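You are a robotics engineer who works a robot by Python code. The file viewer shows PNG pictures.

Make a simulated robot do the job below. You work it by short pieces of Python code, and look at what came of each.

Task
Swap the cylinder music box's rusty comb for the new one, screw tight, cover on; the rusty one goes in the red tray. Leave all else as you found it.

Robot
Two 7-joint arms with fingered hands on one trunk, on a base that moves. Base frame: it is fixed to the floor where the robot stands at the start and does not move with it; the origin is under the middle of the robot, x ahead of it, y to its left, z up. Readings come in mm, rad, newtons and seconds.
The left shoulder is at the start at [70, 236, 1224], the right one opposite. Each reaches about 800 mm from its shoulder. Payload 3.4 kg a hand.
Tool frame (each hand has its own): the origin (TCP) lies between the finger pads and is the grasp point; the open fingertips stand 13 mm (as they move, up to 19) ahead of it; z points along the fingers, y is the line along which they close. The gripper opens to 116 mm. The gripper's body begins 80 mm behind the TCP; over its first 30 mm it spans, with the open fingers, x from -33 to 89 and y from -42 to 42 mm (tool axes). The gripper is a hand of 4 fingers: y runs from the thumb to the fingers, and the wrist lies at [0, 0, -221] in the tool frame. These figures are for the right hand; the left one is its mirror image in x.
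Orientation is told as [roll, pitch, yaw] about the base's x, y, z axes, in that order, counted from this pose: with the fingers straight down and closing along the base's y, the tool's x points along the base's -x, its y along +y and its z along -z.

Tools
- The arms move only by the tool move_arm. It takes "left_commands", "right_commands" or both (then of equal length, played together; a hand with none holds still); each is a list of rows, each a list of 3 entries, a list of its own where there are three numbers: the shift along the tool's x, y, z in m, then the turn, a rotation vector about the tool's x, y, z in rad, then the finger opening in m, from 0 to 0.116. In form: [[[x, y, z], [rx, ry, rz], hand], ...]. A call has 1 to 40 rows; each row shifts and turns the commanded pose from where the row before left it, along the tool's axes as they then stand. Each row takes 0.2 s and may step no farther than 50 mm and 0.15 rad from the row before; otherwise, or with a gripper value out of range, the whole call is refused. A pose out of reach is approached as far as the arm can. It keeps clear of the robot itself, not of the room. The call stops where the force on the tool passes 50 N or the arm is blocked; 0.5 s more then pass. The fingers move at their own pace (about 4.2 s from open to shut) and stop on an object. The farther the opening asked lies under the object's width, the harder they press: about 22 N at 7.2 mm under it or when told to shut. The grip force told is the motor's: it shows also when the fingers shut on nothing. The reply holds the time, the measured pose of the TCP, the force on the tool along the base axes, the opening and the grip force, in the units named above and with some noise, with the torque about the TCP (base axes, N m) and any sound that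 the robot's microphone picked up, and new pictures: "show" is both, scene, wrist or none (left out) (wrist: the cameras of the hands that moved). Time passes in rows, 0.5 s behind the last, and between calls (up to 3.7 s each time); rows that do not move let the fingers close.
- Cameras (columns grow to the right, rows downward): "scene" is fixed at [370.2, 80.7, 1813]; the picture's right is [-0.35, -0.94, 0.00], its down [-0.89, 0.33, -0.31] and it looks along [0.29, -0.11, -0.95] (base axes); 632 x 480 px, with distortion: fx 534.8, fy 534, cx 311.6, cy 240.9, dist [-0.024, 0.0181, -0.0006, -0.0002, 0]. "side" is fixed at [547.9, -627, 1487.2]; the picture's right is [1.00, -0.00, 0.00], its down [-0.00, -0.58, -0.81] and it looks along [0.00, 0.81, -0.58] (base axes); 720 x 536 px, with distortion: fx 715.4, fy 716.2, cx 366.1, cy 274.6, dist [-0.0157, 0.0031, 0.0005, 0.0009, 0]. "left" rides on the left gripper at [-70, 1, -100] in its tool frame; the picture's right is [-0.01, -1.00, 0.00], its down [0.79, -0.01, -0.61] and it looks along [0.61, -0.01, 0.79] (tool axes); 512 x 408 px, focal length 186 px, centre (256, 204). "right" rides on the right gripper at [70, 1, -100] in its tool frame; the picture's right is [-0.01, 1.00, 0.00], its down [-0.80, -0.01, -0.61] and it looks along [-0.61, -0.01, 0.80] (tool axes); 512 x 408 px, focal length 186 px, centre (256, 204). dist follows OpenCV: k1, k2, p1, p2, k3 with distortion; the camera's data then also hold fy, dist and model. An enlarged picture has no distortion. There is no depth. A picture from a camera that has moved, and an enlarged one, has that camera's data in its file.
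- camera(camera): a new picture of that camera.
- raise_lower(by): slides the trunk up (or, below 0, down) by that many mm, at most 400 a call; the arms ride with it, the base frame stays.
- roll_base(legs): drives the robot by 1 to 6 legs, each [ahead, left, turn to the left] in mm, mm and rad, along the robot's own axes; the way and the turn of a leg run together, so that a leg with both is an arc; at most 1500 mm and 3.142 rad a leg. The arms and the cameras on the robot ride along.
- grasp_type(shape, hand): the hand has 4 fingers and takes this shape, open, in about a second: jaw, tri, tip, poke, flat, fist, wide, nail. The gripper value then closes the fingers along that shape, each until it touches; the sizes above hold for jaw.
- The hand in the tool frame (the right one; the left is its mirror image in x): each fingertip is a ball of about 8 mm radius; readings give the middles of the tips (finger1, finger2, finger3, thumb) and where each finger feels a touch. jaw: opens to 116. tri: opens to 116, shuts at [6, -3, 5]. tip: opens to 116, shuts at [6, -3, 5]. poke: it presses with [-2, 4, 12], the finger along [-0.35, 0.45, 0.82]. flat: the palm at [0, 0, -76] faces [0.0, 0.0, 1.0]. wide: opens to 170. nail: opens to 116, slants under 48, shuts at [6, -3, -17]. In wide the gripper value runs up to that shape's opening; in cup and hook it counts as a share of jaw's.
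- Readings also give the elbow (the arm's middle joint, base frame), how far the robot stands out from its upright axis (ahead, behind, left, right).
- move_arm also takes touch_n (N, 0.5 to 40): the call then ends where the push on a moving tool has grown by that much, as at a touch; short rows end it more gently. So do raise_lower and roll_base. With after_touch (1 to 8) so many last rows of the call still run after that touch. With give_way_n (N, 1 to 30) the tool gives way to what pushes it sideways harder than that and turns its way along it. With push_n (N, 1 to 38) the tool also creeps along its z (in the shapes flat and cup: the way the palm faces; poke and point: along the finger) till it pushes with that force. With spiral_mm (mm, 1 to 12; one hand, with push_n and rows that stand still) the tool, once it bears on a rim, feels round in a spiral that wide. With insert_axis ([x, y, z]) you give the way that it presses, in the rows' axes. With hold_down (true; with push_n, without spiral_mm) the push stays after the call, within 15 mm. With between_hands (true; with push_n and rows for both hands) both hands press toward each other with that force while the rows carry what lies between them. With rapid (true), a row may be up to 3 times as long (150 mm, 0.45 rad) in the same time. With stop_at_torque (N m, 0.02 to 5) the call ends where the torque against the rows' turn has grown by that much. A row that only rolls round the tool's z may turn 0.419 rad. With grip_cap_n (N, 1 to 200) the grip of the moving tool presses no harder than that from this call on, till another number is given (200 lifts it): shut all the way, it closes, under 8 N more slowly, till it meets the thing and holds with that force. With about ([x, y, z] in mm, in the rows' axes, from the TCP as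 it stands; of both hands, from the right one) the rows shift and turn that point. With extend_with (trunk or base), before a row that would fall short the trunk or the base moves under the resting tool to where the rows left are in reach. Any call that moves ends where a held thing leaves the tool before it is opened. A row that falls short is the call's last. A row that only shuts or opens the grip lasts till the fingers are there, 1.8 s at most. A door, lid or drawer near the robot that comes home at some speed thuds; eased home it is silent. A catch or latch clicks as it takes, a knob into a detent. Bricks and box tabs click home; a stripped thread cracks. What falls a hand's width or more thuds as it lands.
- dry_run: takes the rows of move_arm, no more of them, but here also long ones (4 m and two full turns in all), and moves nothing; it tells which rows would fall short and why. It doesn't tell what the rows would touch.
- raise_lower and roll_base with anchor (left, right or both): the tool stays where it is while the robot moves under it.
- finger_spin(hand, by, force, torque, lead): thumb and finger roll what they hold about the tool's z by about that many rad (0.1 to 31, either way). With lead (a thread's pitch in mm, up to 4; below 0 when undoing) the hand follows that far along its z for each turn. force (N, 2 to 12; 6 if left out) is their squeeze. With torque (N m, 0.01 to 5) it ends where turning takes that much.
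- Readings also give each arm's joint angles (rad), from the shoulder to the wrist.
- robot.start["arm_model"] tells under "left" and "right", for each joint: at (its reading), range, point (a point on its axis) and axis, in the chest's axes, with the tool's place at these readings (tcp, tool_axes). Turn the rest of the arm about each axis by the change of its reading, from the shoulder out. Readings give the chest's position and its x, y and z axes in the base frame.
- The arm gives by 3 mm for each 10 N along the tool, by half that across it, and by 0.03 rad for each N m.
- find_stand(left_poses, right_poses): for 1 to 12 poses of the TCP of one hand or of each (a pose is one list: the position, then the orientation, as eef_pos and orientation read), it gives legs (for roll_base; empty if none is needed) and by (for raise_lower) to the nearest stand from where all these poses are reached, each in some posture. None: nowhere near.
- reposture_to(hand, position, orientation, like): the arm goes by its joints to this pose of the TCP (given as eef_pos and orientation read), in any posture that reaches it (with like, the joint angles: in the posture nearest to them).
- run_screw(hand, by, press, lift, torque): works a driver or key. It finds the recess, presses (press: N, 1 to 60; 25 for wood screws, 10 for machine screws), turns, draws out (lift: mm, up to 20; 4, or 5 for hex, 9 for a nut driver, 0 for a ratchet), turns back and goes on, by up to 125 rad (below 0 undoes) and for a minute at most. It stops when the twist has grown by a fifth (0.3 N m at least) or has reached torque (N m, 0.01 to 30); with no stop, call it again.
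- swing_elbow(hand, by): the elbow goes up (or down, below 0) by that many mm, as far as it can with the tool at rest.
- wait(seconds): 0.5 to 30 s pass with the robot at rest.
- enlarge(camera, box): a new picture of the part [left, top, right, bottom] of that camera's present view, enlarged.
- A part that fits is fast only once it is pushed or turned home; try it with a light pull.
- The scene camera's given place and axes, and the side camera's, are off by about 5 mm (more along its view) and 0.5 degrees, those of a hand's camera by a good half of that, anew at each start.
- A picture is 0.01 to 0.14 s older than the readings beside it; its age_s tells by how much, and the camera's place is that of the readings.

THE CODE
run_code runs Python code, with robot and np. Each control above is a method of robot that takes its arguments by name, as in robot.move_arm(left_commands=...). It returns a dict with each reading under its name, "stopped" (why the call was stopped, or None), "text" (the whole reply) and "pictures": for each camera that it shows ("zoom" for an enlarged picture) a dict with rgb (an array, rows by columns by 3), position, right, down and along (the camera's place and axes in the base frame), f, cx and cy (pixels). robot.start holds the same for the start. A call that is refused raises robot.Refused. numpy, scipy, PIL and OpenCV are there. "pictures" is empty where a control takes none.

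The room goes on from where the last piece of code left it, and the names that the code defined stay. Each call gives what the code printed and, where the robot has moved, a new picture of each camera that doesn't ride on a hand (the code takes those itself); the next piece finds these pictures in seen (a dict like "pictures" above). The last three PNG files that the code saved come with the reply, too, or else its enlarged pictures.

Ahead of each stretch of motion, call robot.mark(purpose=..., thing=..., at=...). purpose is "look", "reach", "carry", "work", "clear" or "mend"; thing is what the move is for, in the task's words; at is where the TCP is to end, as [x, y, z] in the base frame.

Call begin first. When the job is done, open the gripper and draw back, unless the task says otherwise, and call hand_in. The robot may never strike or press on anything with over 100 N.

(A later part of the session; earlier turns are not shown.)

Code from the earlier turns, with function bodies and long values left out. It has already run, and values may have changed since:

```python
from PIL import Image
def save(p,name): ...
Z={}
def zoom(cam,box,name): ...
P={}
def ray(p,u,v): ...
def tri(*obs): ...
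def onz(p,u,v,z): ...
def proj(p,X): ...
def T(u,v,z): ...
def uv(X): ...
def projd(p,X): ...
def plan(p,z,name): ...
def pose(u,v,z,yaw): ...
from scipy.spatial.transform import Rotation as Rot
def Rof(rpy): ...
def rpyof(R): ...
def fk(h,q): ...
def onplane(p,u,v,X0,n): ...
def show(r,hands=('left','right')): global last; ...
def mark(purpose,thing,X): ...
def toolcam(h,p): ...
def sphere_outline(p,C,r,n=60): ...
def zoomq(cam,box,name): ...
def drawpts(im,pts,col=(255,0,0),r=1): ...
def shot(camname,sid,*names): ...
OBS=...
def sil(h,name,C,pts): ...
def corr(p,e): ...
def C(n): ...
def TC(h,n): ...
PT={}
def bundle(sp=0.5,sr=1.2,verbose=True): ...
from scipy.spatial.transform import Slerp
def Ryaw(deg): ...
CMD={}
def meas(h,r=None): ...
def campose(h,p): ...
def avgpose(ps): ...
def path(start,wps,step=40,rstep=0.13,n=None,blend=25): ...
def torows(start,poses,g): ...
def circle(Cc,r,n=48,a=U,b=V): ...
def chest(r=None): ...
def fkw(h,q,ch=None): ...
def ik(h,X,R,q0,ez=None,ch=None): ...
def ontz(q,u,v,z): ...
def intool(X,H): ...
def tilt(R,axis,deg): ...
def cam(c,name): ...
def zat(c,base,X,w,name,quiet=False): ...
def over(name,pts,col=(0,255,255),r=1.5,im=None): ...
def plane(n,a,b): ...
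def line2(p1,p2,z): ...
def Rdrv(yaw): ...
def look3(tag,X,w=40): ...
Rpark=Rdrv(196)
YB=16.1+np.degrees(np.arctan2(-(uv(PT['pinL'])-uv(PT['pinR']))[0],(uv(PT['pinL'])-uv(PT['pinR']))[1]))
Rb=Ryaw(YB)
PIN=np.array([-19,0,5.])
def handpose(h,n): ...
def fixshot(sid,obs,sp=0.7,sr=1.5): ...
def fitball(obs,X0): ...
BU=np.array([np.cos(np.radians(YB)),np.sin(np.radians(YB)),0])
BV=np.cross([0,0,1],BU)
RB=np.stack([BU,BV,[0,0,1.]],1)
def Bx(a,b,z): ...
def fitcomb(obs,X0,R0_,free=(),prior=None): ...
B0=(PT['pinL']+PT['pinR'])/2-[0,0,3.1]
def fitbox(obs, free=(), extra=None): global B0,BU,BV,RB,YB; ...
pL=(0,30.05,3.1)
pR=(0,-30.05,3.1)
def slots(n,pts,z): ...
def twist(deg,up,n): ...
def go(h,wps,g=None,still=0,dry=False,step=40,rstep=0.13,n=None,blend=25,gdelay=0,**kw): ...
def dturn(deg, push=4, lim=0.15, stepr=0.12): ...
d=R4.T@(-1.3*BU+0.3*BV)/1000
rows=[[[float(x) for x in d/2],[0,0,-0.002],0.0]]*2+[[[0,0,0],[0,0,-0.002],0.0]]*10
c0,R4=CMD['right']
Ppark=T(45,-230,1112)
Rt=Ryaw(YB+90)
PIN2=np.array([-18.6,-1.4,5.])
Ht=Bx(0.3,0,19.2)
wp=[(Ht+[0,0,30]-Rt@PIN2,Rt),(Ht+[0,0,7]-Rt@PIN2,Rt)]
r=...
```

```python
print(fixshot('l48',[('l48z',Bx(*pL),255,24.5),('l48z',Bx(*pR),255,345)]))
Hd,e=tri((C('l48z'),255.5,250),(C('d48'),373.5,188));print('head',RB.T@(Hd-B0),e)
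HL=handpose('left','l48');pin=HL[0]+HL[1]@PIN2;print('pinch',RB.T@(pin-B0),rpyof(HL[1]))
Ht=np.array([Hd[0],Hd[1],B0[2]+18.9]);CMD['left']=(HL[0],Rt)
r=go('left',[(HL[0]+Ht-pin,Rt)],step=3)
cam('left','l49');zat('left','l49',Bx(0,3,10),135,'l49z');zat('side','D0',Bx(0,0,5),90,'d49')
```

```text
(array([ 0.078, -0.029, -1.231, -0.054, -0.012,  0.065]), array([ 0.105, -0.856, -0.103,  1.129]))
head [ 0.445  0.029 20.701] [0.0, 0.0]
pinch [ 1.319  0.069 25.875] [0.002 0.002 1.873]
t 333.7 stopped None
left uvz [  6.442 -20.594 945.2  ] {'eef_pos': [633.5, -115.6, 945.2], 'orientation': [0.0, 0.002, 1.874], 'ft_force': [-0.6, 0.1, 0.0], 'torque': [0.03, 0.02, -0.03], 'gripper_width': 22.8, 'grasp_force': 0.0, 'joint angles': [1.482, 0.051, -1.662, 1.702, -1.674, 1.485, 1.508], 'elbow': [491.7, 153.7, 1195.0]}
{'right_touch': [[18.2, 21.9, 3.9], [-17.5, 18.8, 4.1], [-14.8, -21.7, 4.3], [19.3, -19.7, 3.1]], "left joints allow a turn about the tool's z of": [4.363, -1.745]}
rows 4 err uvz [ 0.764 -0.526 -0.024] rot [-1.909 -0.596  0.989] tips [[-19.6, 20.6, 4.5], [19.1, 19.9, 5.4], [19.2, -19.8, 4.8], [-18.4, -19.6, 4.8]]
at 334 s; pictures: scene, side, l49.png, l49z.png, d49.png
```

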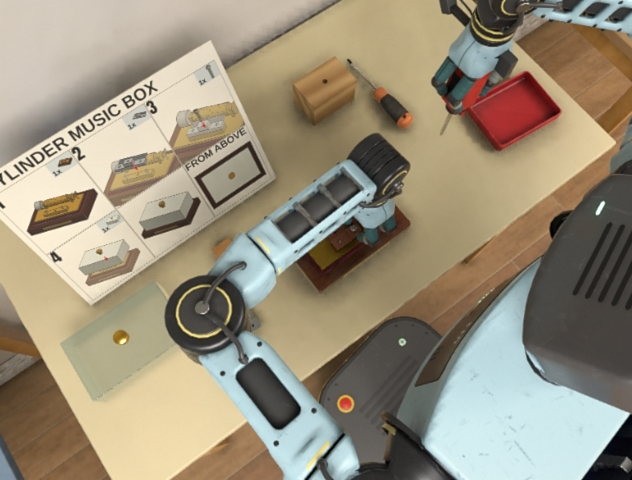

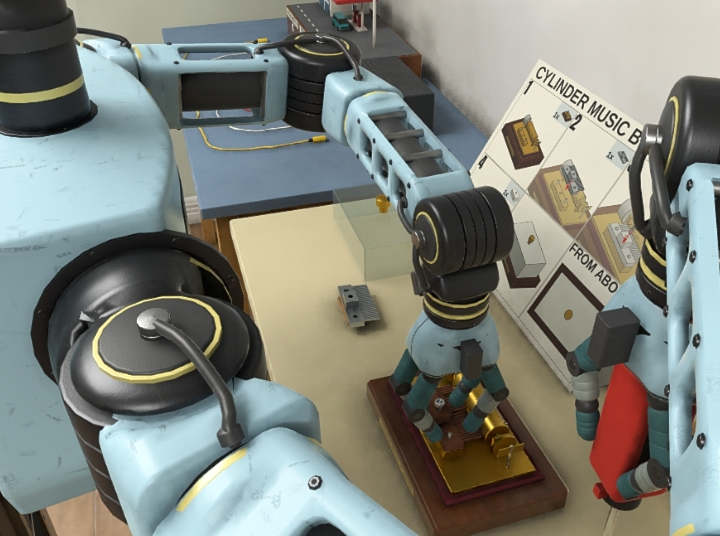

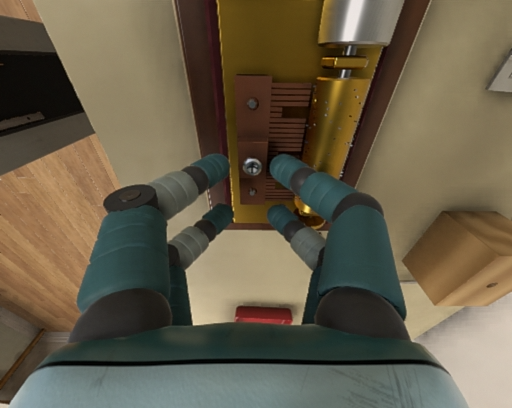

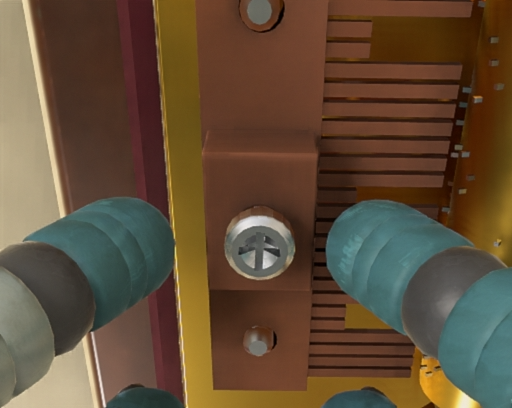

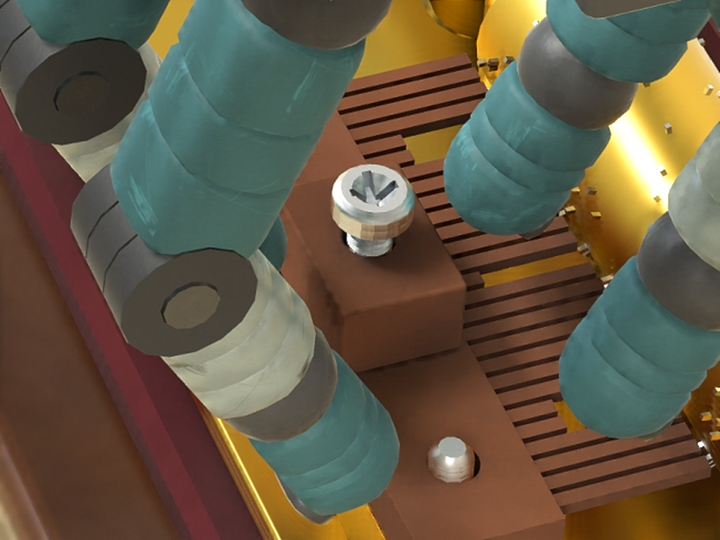

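```python
print(fixshot('l49',[('l49z',Bx(*pL),259.5,11),('l49z',Bx(*pR),258.5,348),('l49z',Hd,260,247)]))
HL=handpose('left','l49');hx=intool(Hd-[0,0,2],HL);print('head in tool',hx)
dx=hx[0]+18.7
if abs(dx)>0.5:
    r=go('left',[(CMD['left'][0]+Rt@np.array([dx,0,0]),Rt)],step=2)
r=go('left',[],g=0,still=7,grip_cap_n=7)
cam('left','l50');zat('left','l50',Bx(0,3,10),135,'l50z')
mark('carry','comb screw',PT['nC']+[0,0,8]-Rb@PIN)
c0=CMD['left'][0].copy()
r=go('left',[(c0+[0,0,3],Rt)],step=1,still=2)
cam('left','l51');save(Z['l50z'],'l50z.png');zat('left','l51',Bx(0,3,10),135,'l51z');zat('side','D0',Bx(0,0,5),90,'d51')
```

```text
(array([-0.117,  0.416, -0.608,  0.503, -0.278,  0.242]), array([ 0.317, -0.985, -0.534, -1.245,  0.046,  2.117]))
head in tool [-19.573  -1.282   5.808]
t 334.2 stopped None
left uvz [  6.54  -19.894 945.3  ] {'eef_pos': [633.4, -114.9, 945.3], 'orientation': [0.0, 0.002, 1.874], 'ft_force': [-0.6, 0.9, 0.6], 'torque': [0.01, -0.03, -0.05], 'gripper_width': 22.8, 'grasp_force': 0.0, 'joint angles': [1.484, 0.056, -1.662, 1.703, -1.674, 1.485, 1.508], 'elbow': [493.9, 158.3, 1196.6]}
{'right_touch': [[17.7, 21.7, 4.0], [-18.4, 19.5, 3.8], [-14.7, -22.3, 4.0], [18.1, -20.1, 2.8]], "left joints allow a turn about the tool's z of": [4.363, -1.745]}
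rows 1 err uvz [ 0.881 -0.698  0.076] rot [-1.909 -0.596  0.989] tips [[-19.6, 20.6, 4.5], [19.1, 19.9, 5.4], [19.2, -19.8, 4.8], [-18.4, -19.6, 4.8]]
t 336.7 stopped None
left uvz [  6.471 -19.77  945.7  ] {'eef_pos': [633.3, -114.8, 945.7], 'orientation': [0.0, 0.0, 1.874], 'ft_force': [0.0, 0.3, 1.8], 'torque': [0.03, 0.02, -0.03], 'gripper_width': 3.3, 'grasp_force': 3.0, 'joint angles': [1.484, 0.054, -1.662, 1.703, -1.672, 1.487, 1.506], 'elbow': [495.7, 160.3, 1198.8]}
{'left_mean force': [0.04, 0.26, 0.92], 'left_touch': [[-18.6, 4.3, 7.5], None, None, [-17.6, -6.8, 5.5]], 'right_mean force': [0.11, 0.09, -3.24], 'right_touch': [[18.2, 21.8, 4.7], [-17.9, 19.0, 4.6], [-15.4, -21.6, 4.3], [18.8, -19.2, 2.5]], "left joints allow a turn about the tool's z of": [4.363, -1.745]}
rows 7 err uvz [ 0.812 -0.574  0.476] rot [0.    0.    0.989] tips [[-18.9, 10.8, 5.2], [18.6, 5.8, 5.0], [18.8, -7.7, 4.1], [-19.2, -12.1, 4.7]]
t 338.2 stopped None
left uvz [  6.113 -20.291 948.9  ] {'eef_pos': [633.1, -115.4, 948.9], 'orientation': [-0.001, 0.003, 1.874], 'ft_force': [-0.7, 1.4, -0.3], 'torque': [0.03, 0.01, 0.01], 'gripper_width': 2.8, 'grasp_force': 3.2, 'joint angles': [1.487, 0.054, -1.656, 1.702, -1.669, 1.491, 1.506], 'elbow': [494.9, 158.8, 1195.3]}
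{'left_mean force': [-0.41, 0.83, -0.19], 'left_touch': [[-18.0, 4.3, 6.3], None, None, [-17.8, -6.0, 6.4]], 'right_mean force': [-0.16, 0.06, -3.61], 'right_touch': [[17.8, 22.4, 4.0], [-18.0, 18.7, 3.6], [-14.8, -22.0, 3.0], [18.9, -20.4, 2.3]], "left joints allow a turn about the tool's z of": [4.363, -1.571]}
rows 7 err uvz [ 0.454 -1.095  0.676] rot [-2.565 -1.849  0.991] tips [[-19.0, 11.9, 5.7], [18.6, 5.8, 5.0], [18.8, -7.7, 4.1], [-19.3, -11.1, 5.2]]
at 338 s; pictures: scene, side, l50z.png, l51z.png, d51.png
```

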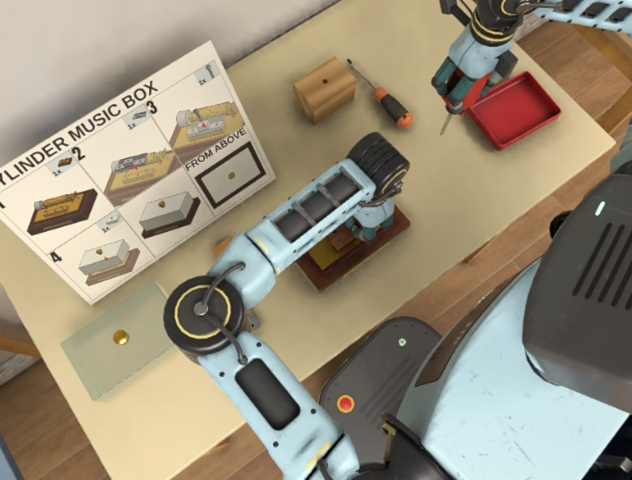

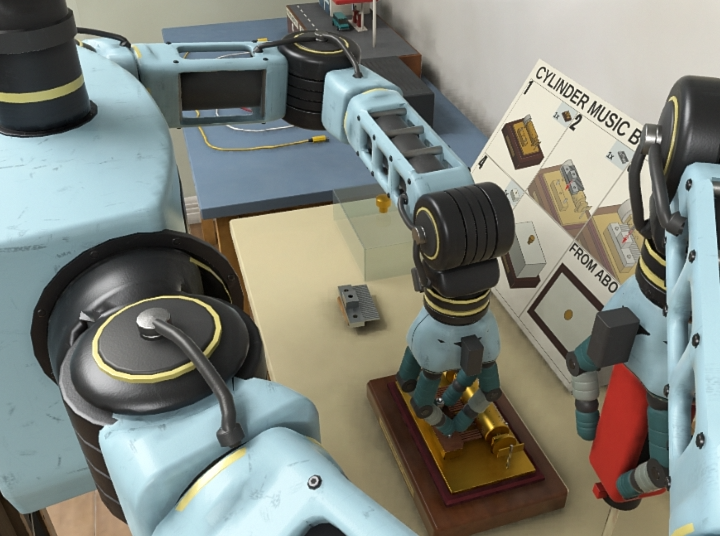

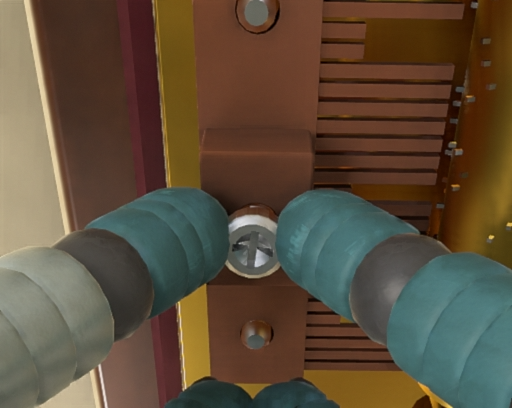

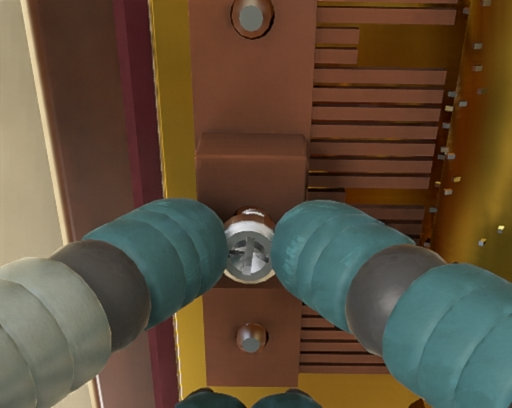

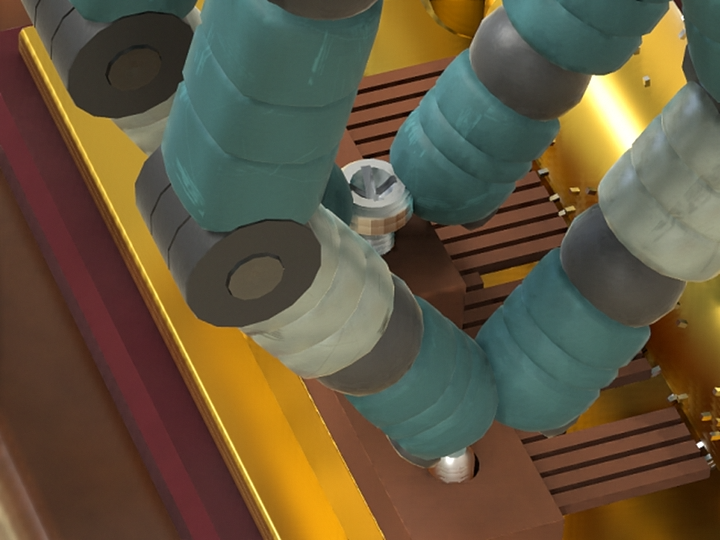

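```python
def pinchpic(tag):
    zoomq('left',[226,146,278,188],'p'+tag);shot('left','l'+tag,'p'+tag);return Z['p'+tag]['rgb']
a=pinchpic('51')
c0=CMD['left'][0]+0.8*BV
r=go('left',[(c0,Rt),(c0+[0,0,5],Rt)],step=1.2,blend=0,still=2)
cam('left','l52');b=pinchpic('52');Image.fromarray(np.hstack([a,b])).save('o.png');zat('side','D0',Bx(0,0,5),90,'d52')
```

```text
t 340.1 stopped None
left uvz [  6.885 -19.057 954.3  ] {'eef_pos': [633.5, -114.0, 954.3], 'orientation': [0.0, 0.002, 1.874], 'ft_force': [-0.3, -0.1, 0.2], 'torque': [-0.02, 0.04, 0.02], 'gripper_width': 2.8, 'grasp_force': 3.3, 'joint angles': [1.496, 0.058, -1.648, 1.71, -1.66, 1.499, 1.508], 'elbow': [495.2, 159.4, 1200.7]}
{'left_mean force': [-0.26, -0.12, 0.07], 'left_touch': [[-17.9, 5.2, 6.0], None, None, [-18.1, -5.3, 6.0]], 'right_mean force': [-0.44, -0.21, -2.83], 'right_touch': [[18.2, 22.5, 4.0], [-17.7, 20.7, 4.3], [-15.4, -22.1, 4.4], [18.3, -19.8, 3.9]], "left joints allow a turn about the tool's z of": [4.363, -1.571]}
rows 9 err uvz [ 1.243 -0.661  1.076] rot [-1.909 -0.596  0.989] tips [[-19.0, 11.9, 5.7], [18.6, 5.8, 5.0], [18.8, -7.7, 4.1], [-19.3, -11.1, 5.2]]
at 340 s; pictures: scene, side, l52.png, o.png, d52.png
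```

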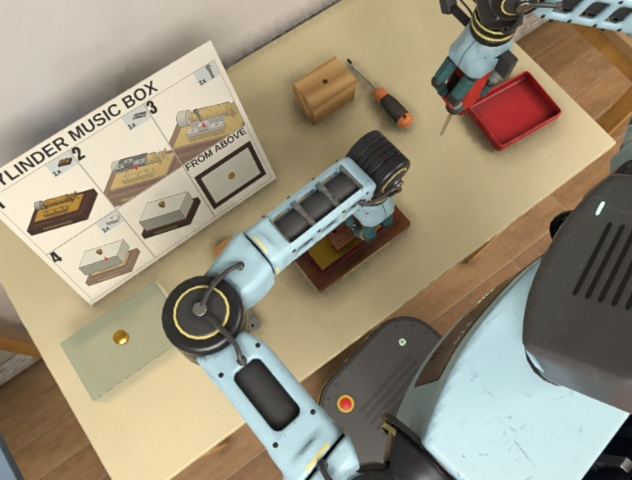

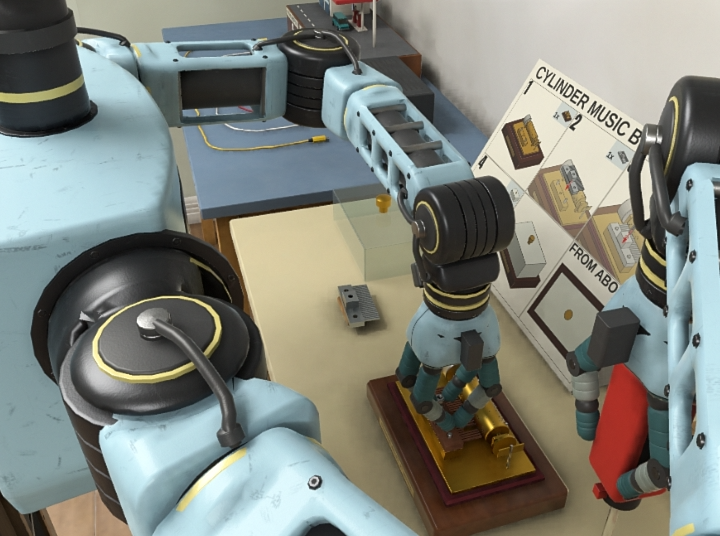

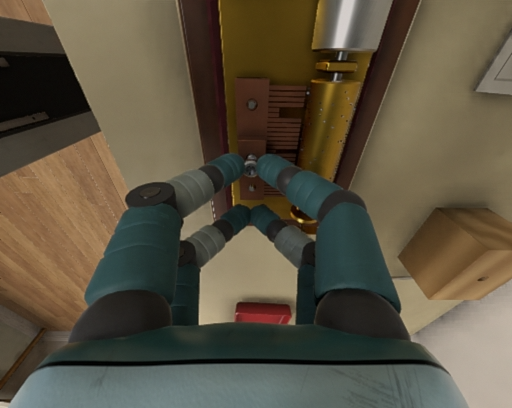

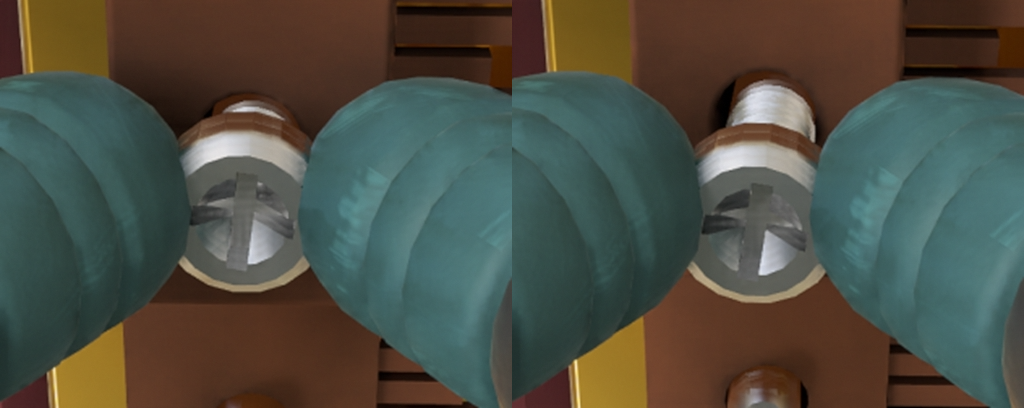

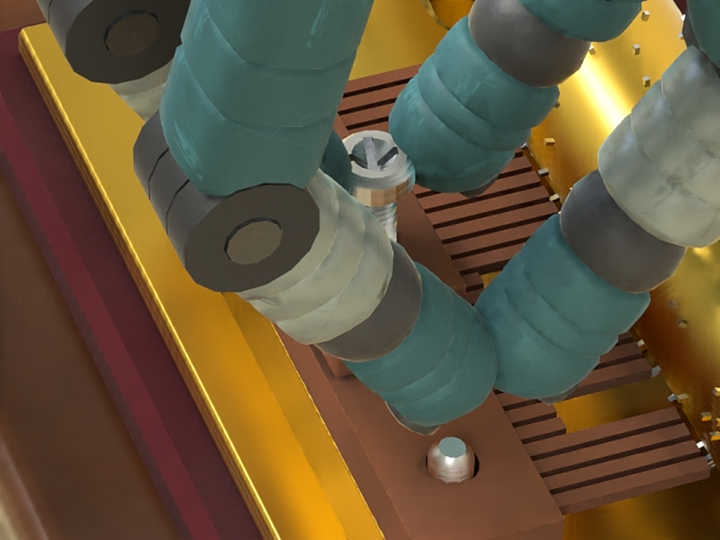

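```python
c0=CMD['left'][0].copy()
r=go('left',[(c0-0.6*BU+[0,0,21],Rt)],step=2.5)
cam('left','l53');c=pinchpic('53');Image.fromarray(np.hstack([b,c])).save('o.png');zat('side','D0',Bx(0,0,15),90,'d53')
cam('right','r53');zat('right','r53',Bx(0,0,28),60,'r53z',True);zat('left','l53',Bx(0,0,28),80,'l53z',True)
Image.fromarray(np.hstack([b,c])).save('o.png');Image.fromarray(np.hstack([Z['l53z']['rgb'],Z['r53z']['rgb']])).save('o2.png');save(Z['d53'],'d53.png')
```

```text
t 342.5 stopped None
left uvz [  5.743 -19.768 975.4  ] {'eef_pos': [632.6, -115.0, 975.4], 'orientation': [0.0, 0.002, 1.874], 'ft_force': [0.1, 1.0, -0.1], 'torque': [-0.01, -0.02, 0.0], 'gripper_width': 2.8, 'grasp_force': 3.3, 'joint angles': [1.525, 0.061, -1.611, 1.721, -1.623, 1.532, 1.513], 'elbow': [487.7, 158.4, 1210.5]}
{'left_touch': [[-17.9, 4.9, 5.7], None, None, [-18.1, -6.2, 6.3]], 'right_touch': [[18.2, 21.2, 4.2], [-17.5, 19.5, 4.3], [-14.9, -21.9, 4.3], [18.7, -19.4, 3.9]], "left joints allow a turn about the tool's z of": [4.363, -1.396]}
rows 11 err uvz [ 0.701 -1.359  1.176] rot [-1.909 -0.596  0.989] tips [[-19.0, 11.9, 5.7], [18.6, 5.8, 5.0], [18.8, -7.7, 4.1], [-19.3, -11.1, 5.2]]
at 343 s; pictures: scene, side, o.png, o2.png, d53.png
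```

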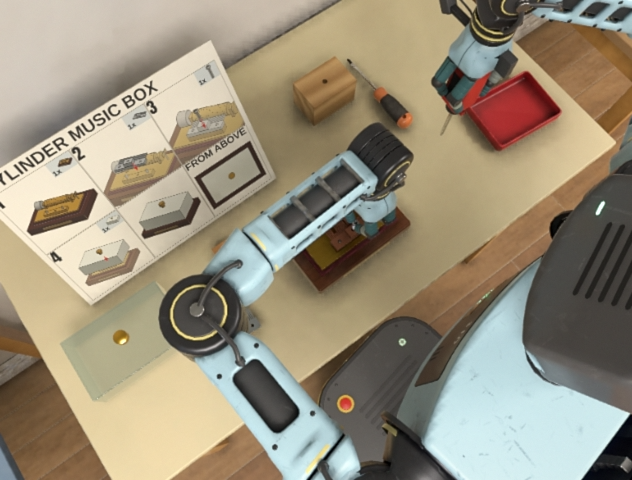

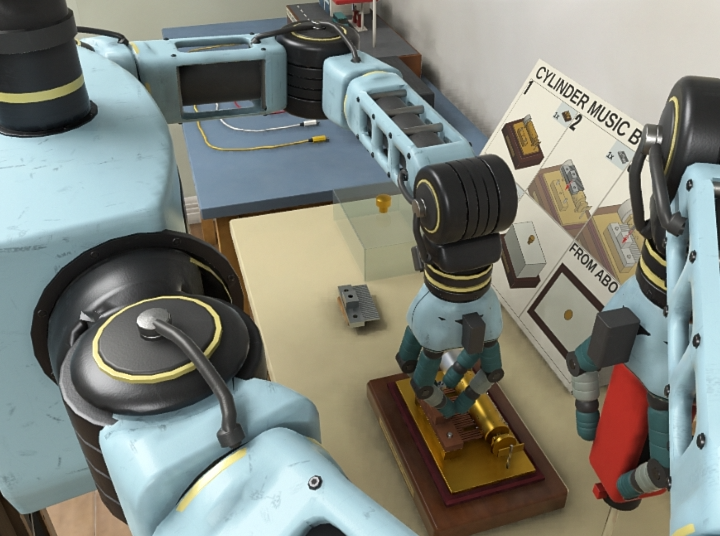

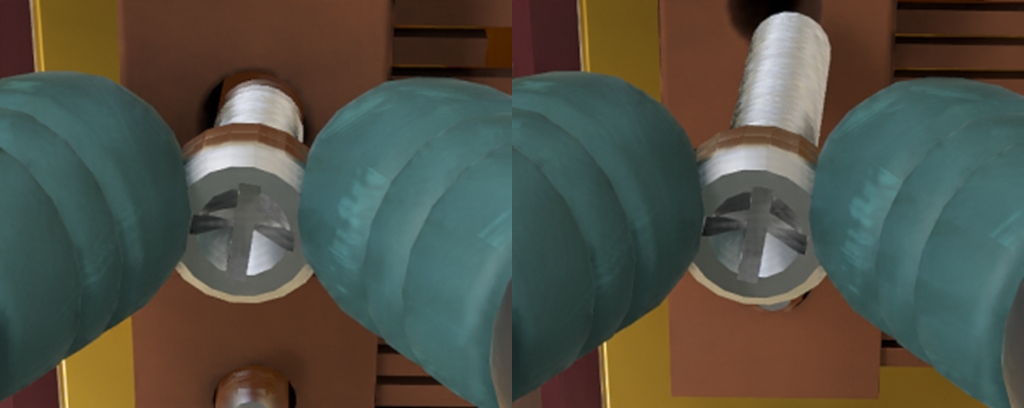

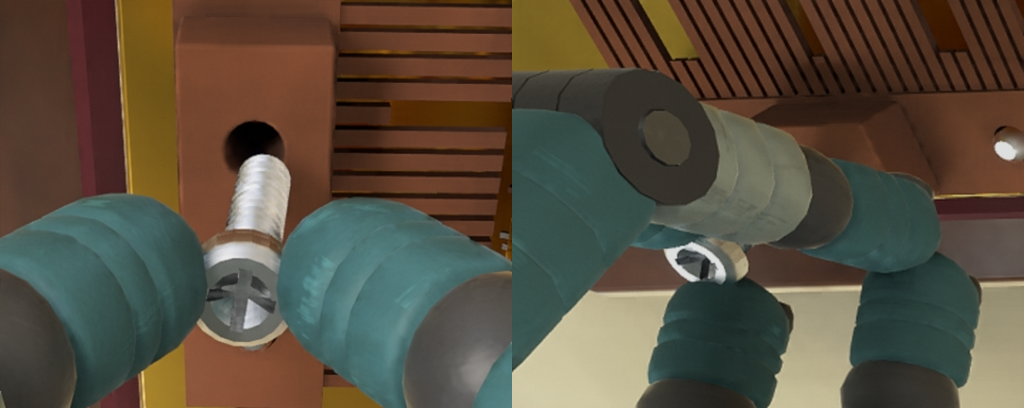

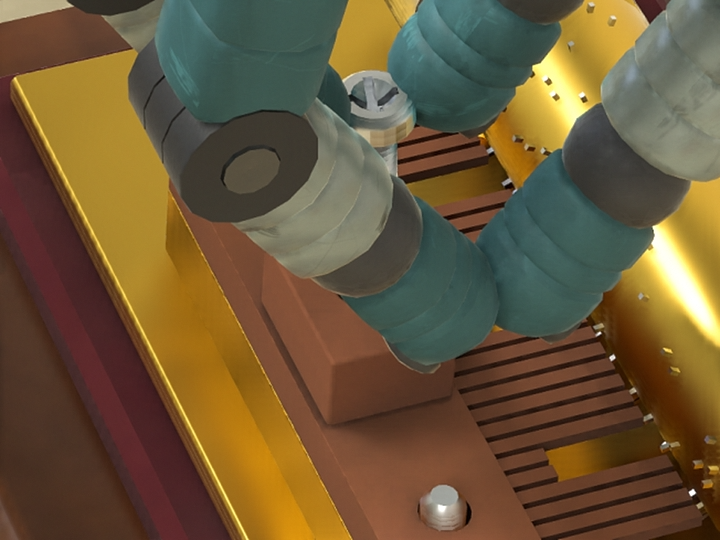

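```python
q=TC('left','p53');sh=ontz(q,248,237,5.6);stp=ontz(q,280,48,34.5);print(sh,stp)
SD=(stp-sh)/np.linalg.norm(stp-sh)
dn=PT['nL']-PT['nR'];YN=np.degrees(np.arctan2(dn[1],dn[0]))-90;print('new comb yaw',YN)
def Rscr(yaw): return Ryaw(yaw)@Rot.from_rotvec(np.cross(SD,[0,0,1])).as_matrix()
Rn=Rscr(YN);print(Rn@SD)
NC=PT['nC'].copy();Pn=NC+[0,0,12]-Rn@stp
CMD['left']=avgpose([meas('left'),campose('left',P['l53'])]);c0=CMD['left'][0]
mark('carry','comb screw',Pn-[0,0,30])
mid=c0+(Pn-c0)*0.55;mid[2]=c0[2]+12
Rm=Slerp([0,1],Rot.from_matrix([Rt,Rn]))(0.6).as_matrix()
wp=[(c0+[0,0,10]+15*BV,Rt),(mid,Rm),(Pn+[0,0,15],Rn),(Pn,Rn)]
if go('left',wp,dry=True,step=22,rstep=0.12,blend=8): r=go('left',wp,step=22,rstep=0.12,blend=8)
cam('left','l54');d=pinchpic('54');Image.fromarray(np.hstack([c,d])).save('o.png')
zat('left','l54',NC+[0,0,5],125,'l54z');zat('side','D0',NC+[0,0,10],70,'d54')
```

```text
[-16.706  -0.435   5.6  ] [-17.463  -2.36   34.5  ]
new comb yaw 12.812031856604591
[ 0. -0. -1.]
18 every row is in reach
left fingertips at the last pose, as now bent (base frame): [[529.0, 168.0, 931.0], [494.0, 154.0, 934.0], [497.0, 141.0, 933.0], [534.0, 146.0, 931.0]]
t 345.2 stopped stopped in row 12 (left hand): the held thing left the tool; the commanded pose is now the measured one
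left uvz [-20.421 164.724 981.7  ] {'eef_pos': [556.3, 55.0, 981.7], 'orientation': [0.052, 0.003, 0.758], 'ft_force': [-0.4, -0.3, -0.6], 'torque': [0.0, 0.01, -0.01], 'gripper_width': 1.0, 'grasp_force': 2.9, 'joint angles': [1.552, 0.703, -1.62, 2.173, -1.606, 1.576, 0.208], 'elbow': [378.1, 288.8, 1218.2]}
{'right_touch': [[18.2, 22.0, 4.3], [-17.6, 20.2, 4.3], [-15.7, -22.0, 4.1], [19.0, -19.4, 4.5]], "left joints allow a turn about the tool's z of": [3.142, -2.793], 'stopped in row 12 (left hand)': 'the held thing left the tool; the commanded pose is now the measured one'}
rows 18 err uvz [  13.134 -104.127   44.973] rot [ -1.851 -27.547 533.696] tips [[-19.1, 4.9, 3.4], [18.6, 5.8, 5.0], [18.9, -5.2, 3.6], [-18.8, -7.2, 4.4]]
at 345 s; pictures: scene, side, o.png, l54z.png, d54.png
```

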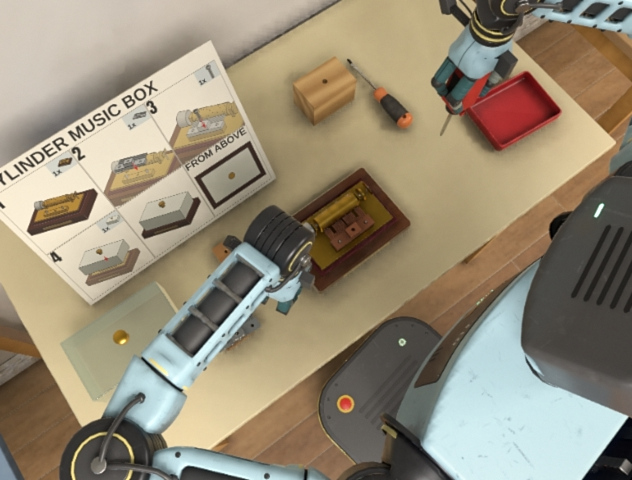

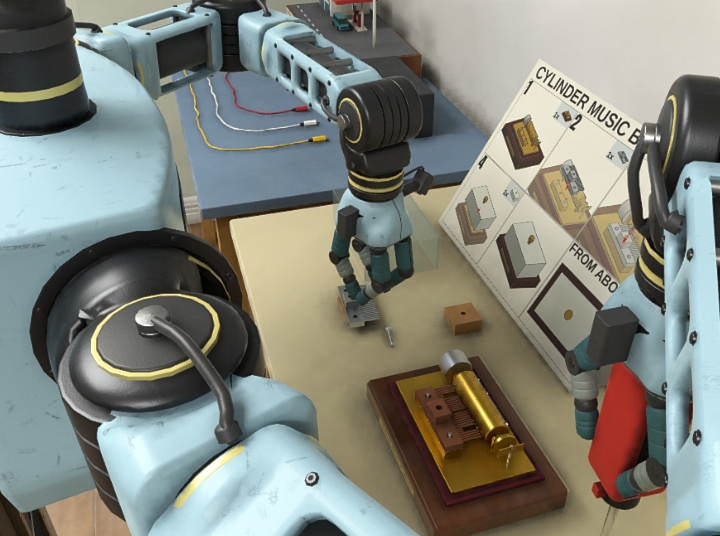

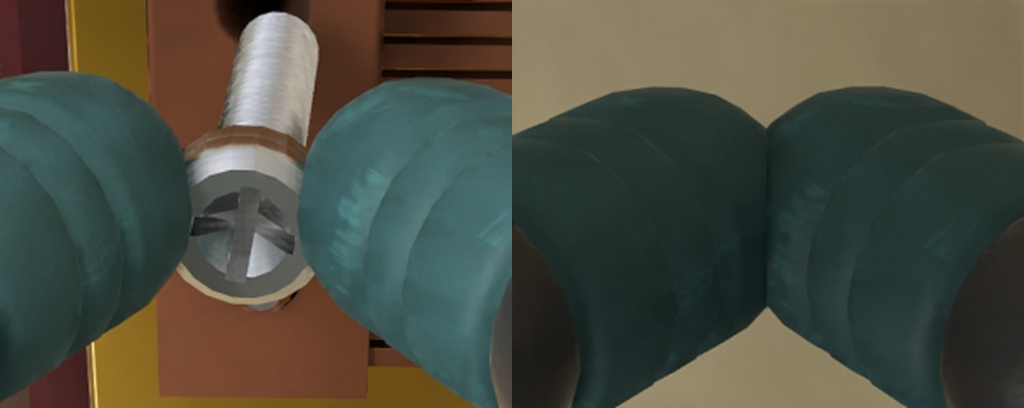

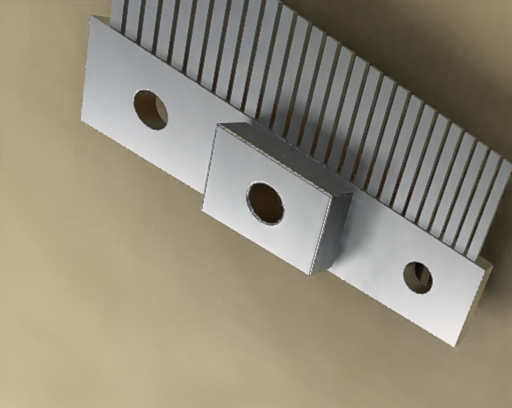

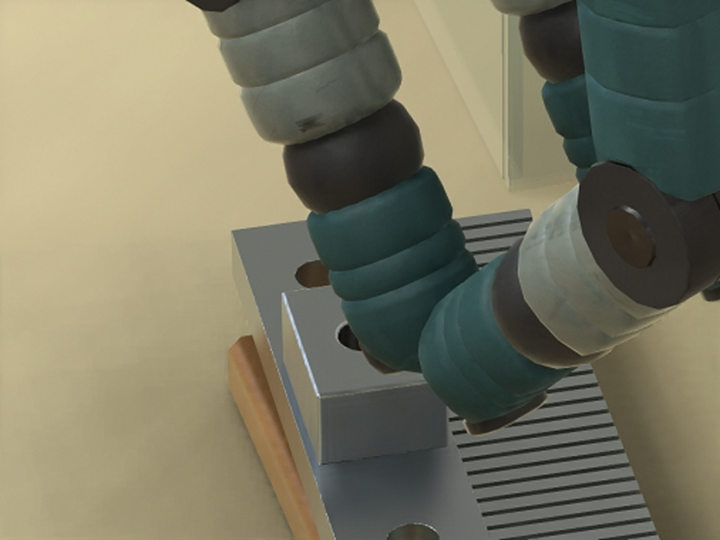

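```python
cam('side','D55');X=onz(C('D55'),390,337,864);print(uv(X))
zat('side','D55',X,50,'d55');zat('left','l54',X,50,'l55z');save(P['l54'],'l54.png')
```

```text
[ 18.434 198.571 864.   ]
at 345 s; pictures: d55.png, l55z.png, l54.png
```

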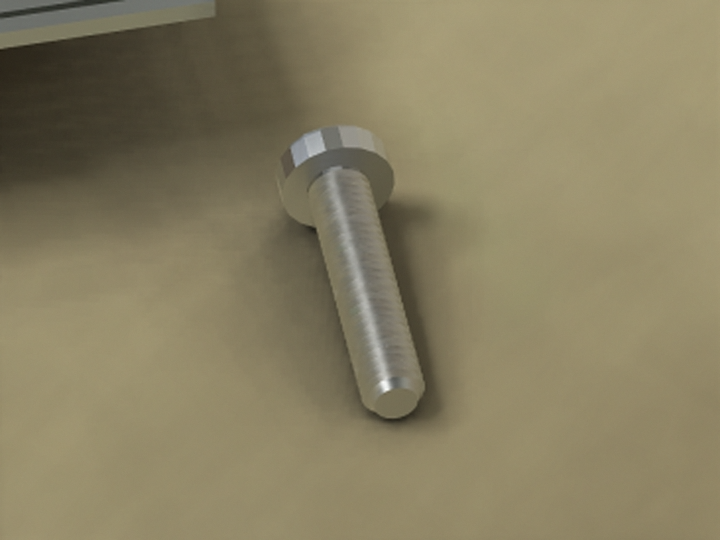

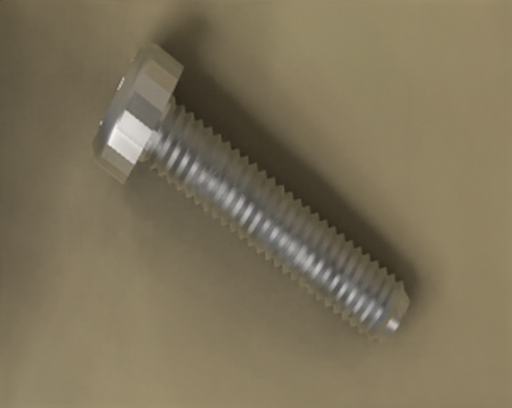

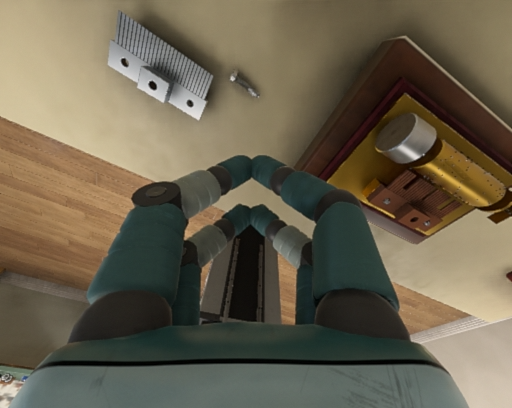

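```python
OBS['nC'].append(('l54z',266,203.5));OBS['nL'].append(('l54z',151,109.5));OBS['nR'].append(('l54z',418,278));OBS['nNL'].append(('l54z',81,120));OBS['nNR'].append(('l54z',455,347))
Rb=Ryaw(YB);PIN3=np.array([-18.7,0,5.]);Gc=Bx(2.2,0,9.9)
CMD['left']=avgpose([meas('left'),campose('left',P['l54'])])
mark('reach','rusty comb',Gc-Rb@PIN3)
wp=[(Gc+[0,0,42]-Rb@PIN3,Rb),(Gc+[0,0,13]-Rb@PIN3,Rb)]
r=go('left',wp,g=30,blend=8,step=32,grip_cap_n=200)
cam('left','l56');zat('left','l56',Bx(0,0,6),135,'l56z');zat('side','D0',Bx(0,0,5),90,'d56')
cam('right','r56')
```

```text
t 347.5 stopped None
left uvz [-10.61   -2.142 948.2  ] {'eef_pos': [612.0, -102.6, 948.2], 'orientation': [0.004, 0.0, 0.302], 'ft_force': [0.2, 0.2, -0.6], 'torque': [-0.03, 0.0, 0.01], 'gripper_width': 30.7, 'grasp_force': 0.1, 'joint angles': [1.482, 0.124, -1.655, 1.817, -1.684, 1.503, -0.017], 'elbow': [486.1, 173.2, 1197.5]}
{'right_touch': [[18.0, 22.0, 4.1], [-18.3, 19.6, 3.4], [-15.1, -21.6, 3.9], [19.0, -19.3, 4.0]], "left joints allow a turn about the tool's z of": [2.967, -3.142]}
rows 8 err uvz [-0.339 -0.301 -0.984] rot [ 3.819  1.19  -0.214] tips [[-19.1, 23.2, 5.9], [19.3, 23.1, 5.8], [19.4, -23.0, 5.2], [-18.4, -24.9, 5.1]]
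at 348 s; pictures: scene, side, l56z.png, d56.png, r56.png
```

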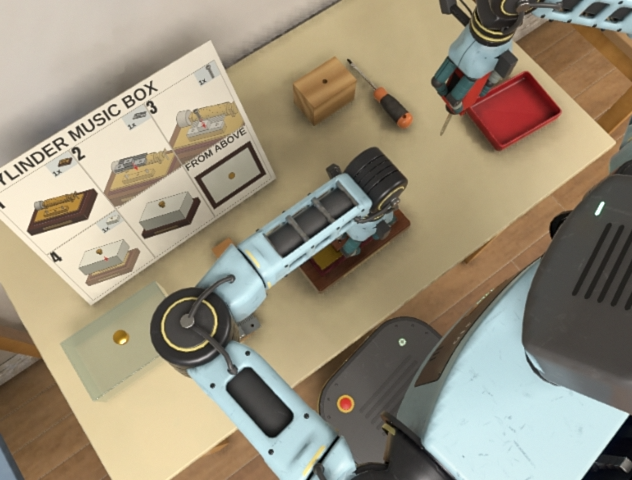

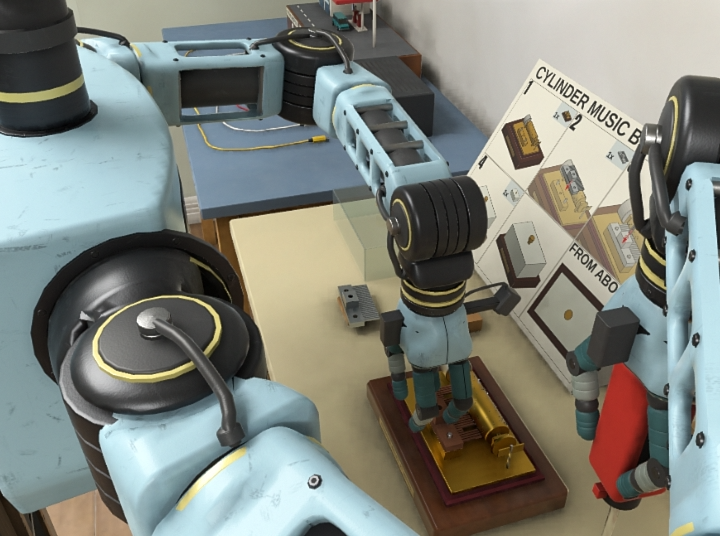

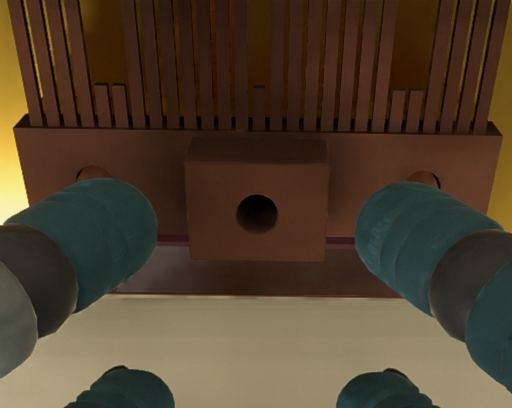

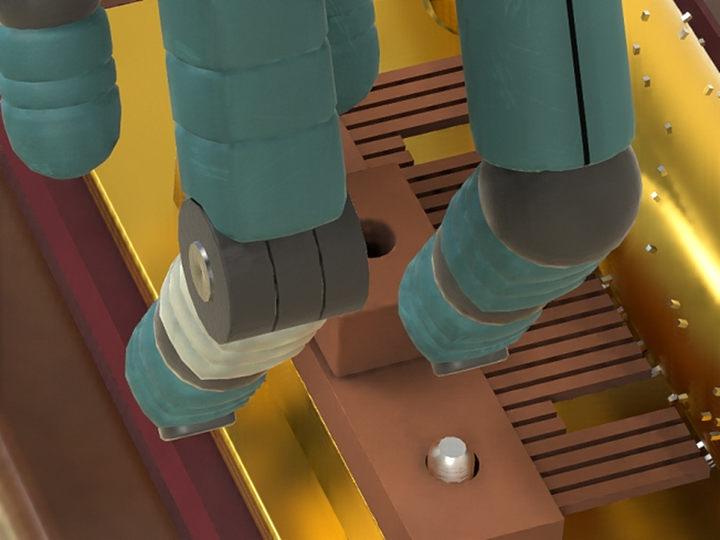

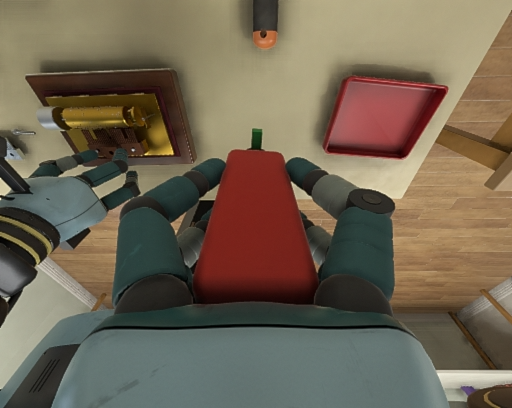

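```python
print(fixshot('l56',[('l56z',Bx(0.2,0,12),257,214),('l56z',Bx(10.2,43,0),13,127),('l56z',Bx(10.2,-43,0),502,136)]))
HL=handpose('left','l56');pin=HL[0]+HL[1]@PIN3;print('pinch',RB.T@(pin-B0))
CMD['left']=(HL[0],Rb);tg=HL[0]+Bx(2.4,0.6,9.2)-pin
r=go('left',[(tg+[0,0,8],Rb),(tg,Rb)],g=27,step=2.2,blend=1,touch_n=2)
r=go('left',[],g=12,still=6)
cam('left','l57');zat('left','l57',Bx(0,0,6),135,'l57z');zat('side','D0',Bx(0,0,5),90,'d57')
cam('right','r57');zat('right','r57',Bx(0,0,8),70,'r57z');save(Z['l57z'],'l57z.png');save(Z['d57'],'d57.png')
```

```text
(array([-0.149,  0.605, -0.519, -0.244, -0.143,  0.083]), array([-0.018,  0.01 , -0.382, -0.007,  0.351,  0.214]))
pinch [ 2.437 -0.043 23.202]
t 349.6 stopped None
left uvz [-10.13  -2.28 935.3 ] {'eef_pos': [612.5, -102.6, 935.3], 'orientation': [0.002, 0.0, 0.302], 'ft_force': [0.6, 0.0, 1.6], 'torque': [0.01, -0.02, 0.0], 'gripper_width': 27.0, 'grasp_force': 0.1, 'joint angles': [1.461, 0.122, -1.679, 1.806, -1.709, 1.48, -0.021], 'elbow': [486.4, 176.5, 1189.4]}
{'left_touch': [[-18.7, 22.9, 13.4], None, None, [-17.3, -22.9, 14.7]], 'right_touch': [[17.7, 21.4, 3.8], [-18.7, 20.0, 3.2], [-15.0, -22.2, 4.3], [18.9, -19.9, 4.0]], "left joints allow a turn about the tool's z of": [2.967, -3.142]}
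rows 9 err uvz [-0.048 -0.963 -0.188] rot [ 1.909  0.595 -0.214] tips [[-19.2, 20.8, 4.8], [19.0, 21.4, 4.7], [18.9, -21.4, 4.7], [-19.2, -21.6, 4.4]]
t 351.5 stopped None
left uvz [-10.266  -2.033 935.1  ] {'eef_pos': [612.3, -102.4, 935.1], 'orientation': [0.004, 0.0, 0.302], 'ft_force': [0.4, -0.5, 0.1], 'torque': [0.05, -0.01, -0.02], 'gripper_width': 18.7, 'grasp_force': 21.0, 'joint angles': [1.461, 0.122, -1.681, 1.806, -1.709, 1.48, -0.021], 'elbow': [484.6, 176.4, 1187.6]}
{'left_mean force': [0.08, 0.22, 0.75], 'left_touch': [[-19.2, 13.3, 5.2], None, None, [-19.1, -12.2, 4.7]], 'right_mean force': [0.19, -0.01, -3.14], 'right_touch': [[18.1, 21.8, 4.1], [-17.6, 20.4, 3.7], [-14.5, -22.0, 4.8], [19.1, -19.7, 4.5]], "left joints allow a turn about the tool's z of": [2.967, -3.142]}
rows 6 err uvz [-0.185 -0.715 -0.388] rot [ 3.819  1.19  -0.214] tips [[-18.8, 16.5, 3.8], [18.8, 4.8, 0.4], [18.8, -4.8, 0.2], [-19.7, -16.5, 2.4]]
at 352 s; pictures: scene, side, r57z.png, l57z.png, d57.png
```

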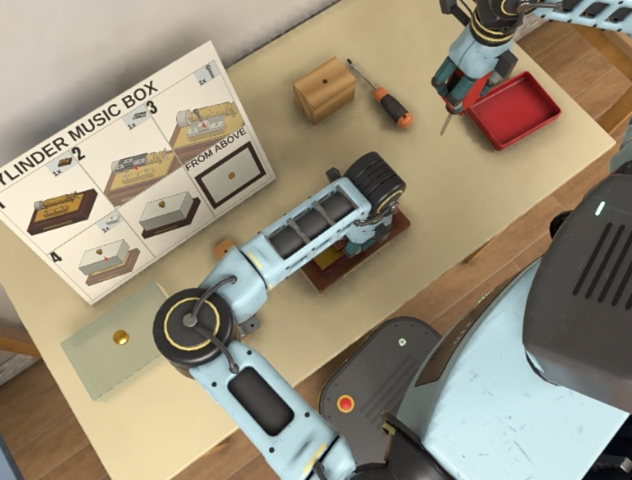

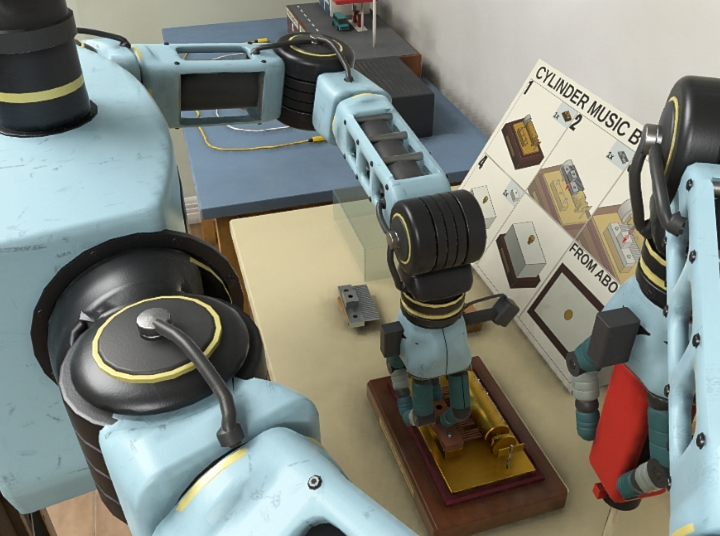

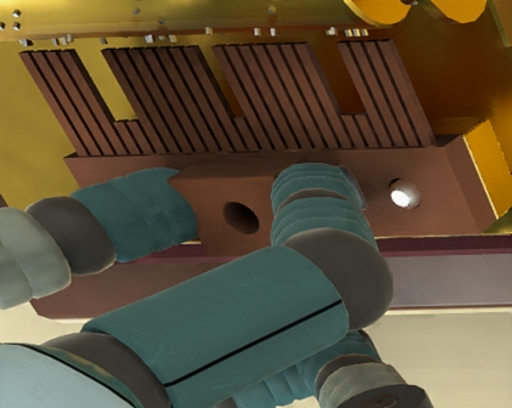

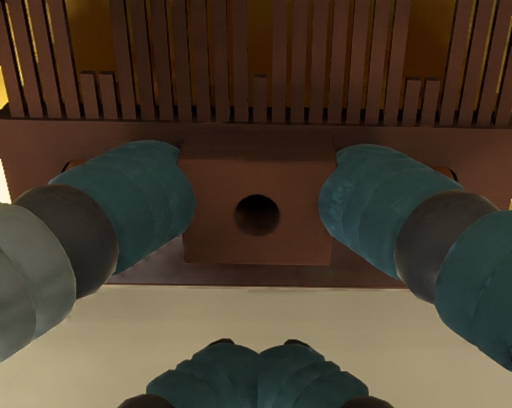

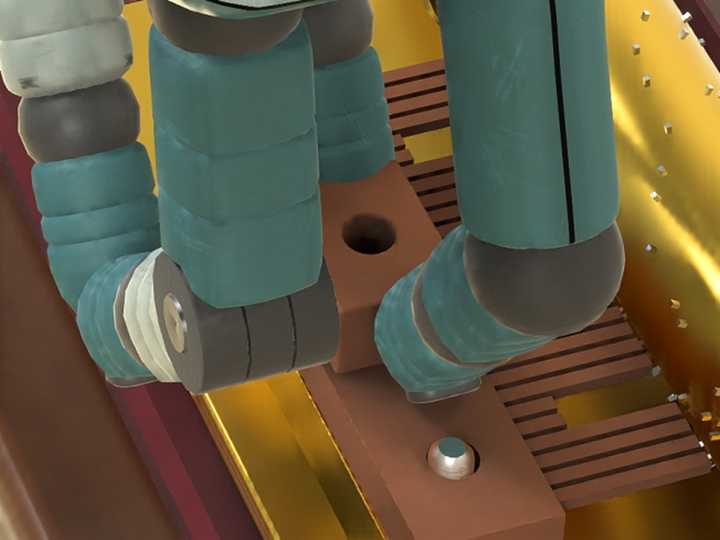

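```python
def combpic(tag):
    zoomq('left',[176,85,328,206],'k'+tag);shot('left','l'+tag,'k'+tag);return Z['k'+tag]['rgb']
a=combpic('57');Cseat=avgpose([meas('left'),campose('left',P['l57'])])
print('tray',[uv(tri((C('tray'),*s),(C('r56'),*t))[0]) for s,t in [((92,203),(346,76)),((374,53),(447,85)),((539,246),(406,158)),((247,418),(323,152))]])
mark('carry','rusty comb',T(20,-430,884))
c0=CMD['left'][0].copy()
r=go('left',[(c0+[0,0,15]-0.3*BU,Rb)],step=4)
cam('left','l58');b=combpic('58');Image.fromarray(np.hstack([a,b])).save('o.png')
```

```text
tray [array([  98.077, -363.624,  891.675]), array([  86.019, -527.534,  874.901]), array([ -28.713, -511.697,  885.416]), array([ -16.357, -354.815,  885.197])]
t 353.1 stopped None
left uvz [ -9.921  -1.196 949.8  ] {'eef_pos': [612.4, -101.5, 949.8], 'orientation': [0.002, 0.001, 0.305], 'ft_force': [0.0, 0.1, -1.1], 'torque': [0.0, -0.01, -0.02], 'gripper_width': 18.6, 'grasp_force': 20.5, 'joint angles': [1.484, 0.126, -1.653, 1.817, -1.681, 1.503, -0.021], 'elbow': [484.4, 177.4, 1195.5]}
{'left_touch': [[-18.8, 11.6, 4.3], None, None, [-19.4, -12.0, 4.0]], 'right_touch': [[18.0, 21.4, 4.0], [-18.7, 18.5, 4.0], [-15.4, -21.4, 4.0], [19.2, -19.4, 2.5]], "left joints allow a turn about the tool's z of": [2.967, -3.142]}
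rows 6 err uvz [ 0.461  0.128 -0.688] rot [1.61  1.552 2.785] tips [[-18.8, 16.5, 3.8], [18.8, 4.8, 0.4], [18.8, -4.8, 0.2], [-19.1, -16.2, 5.3]]
at 353 s; pictures: scene, side, l58.png, o.png
```

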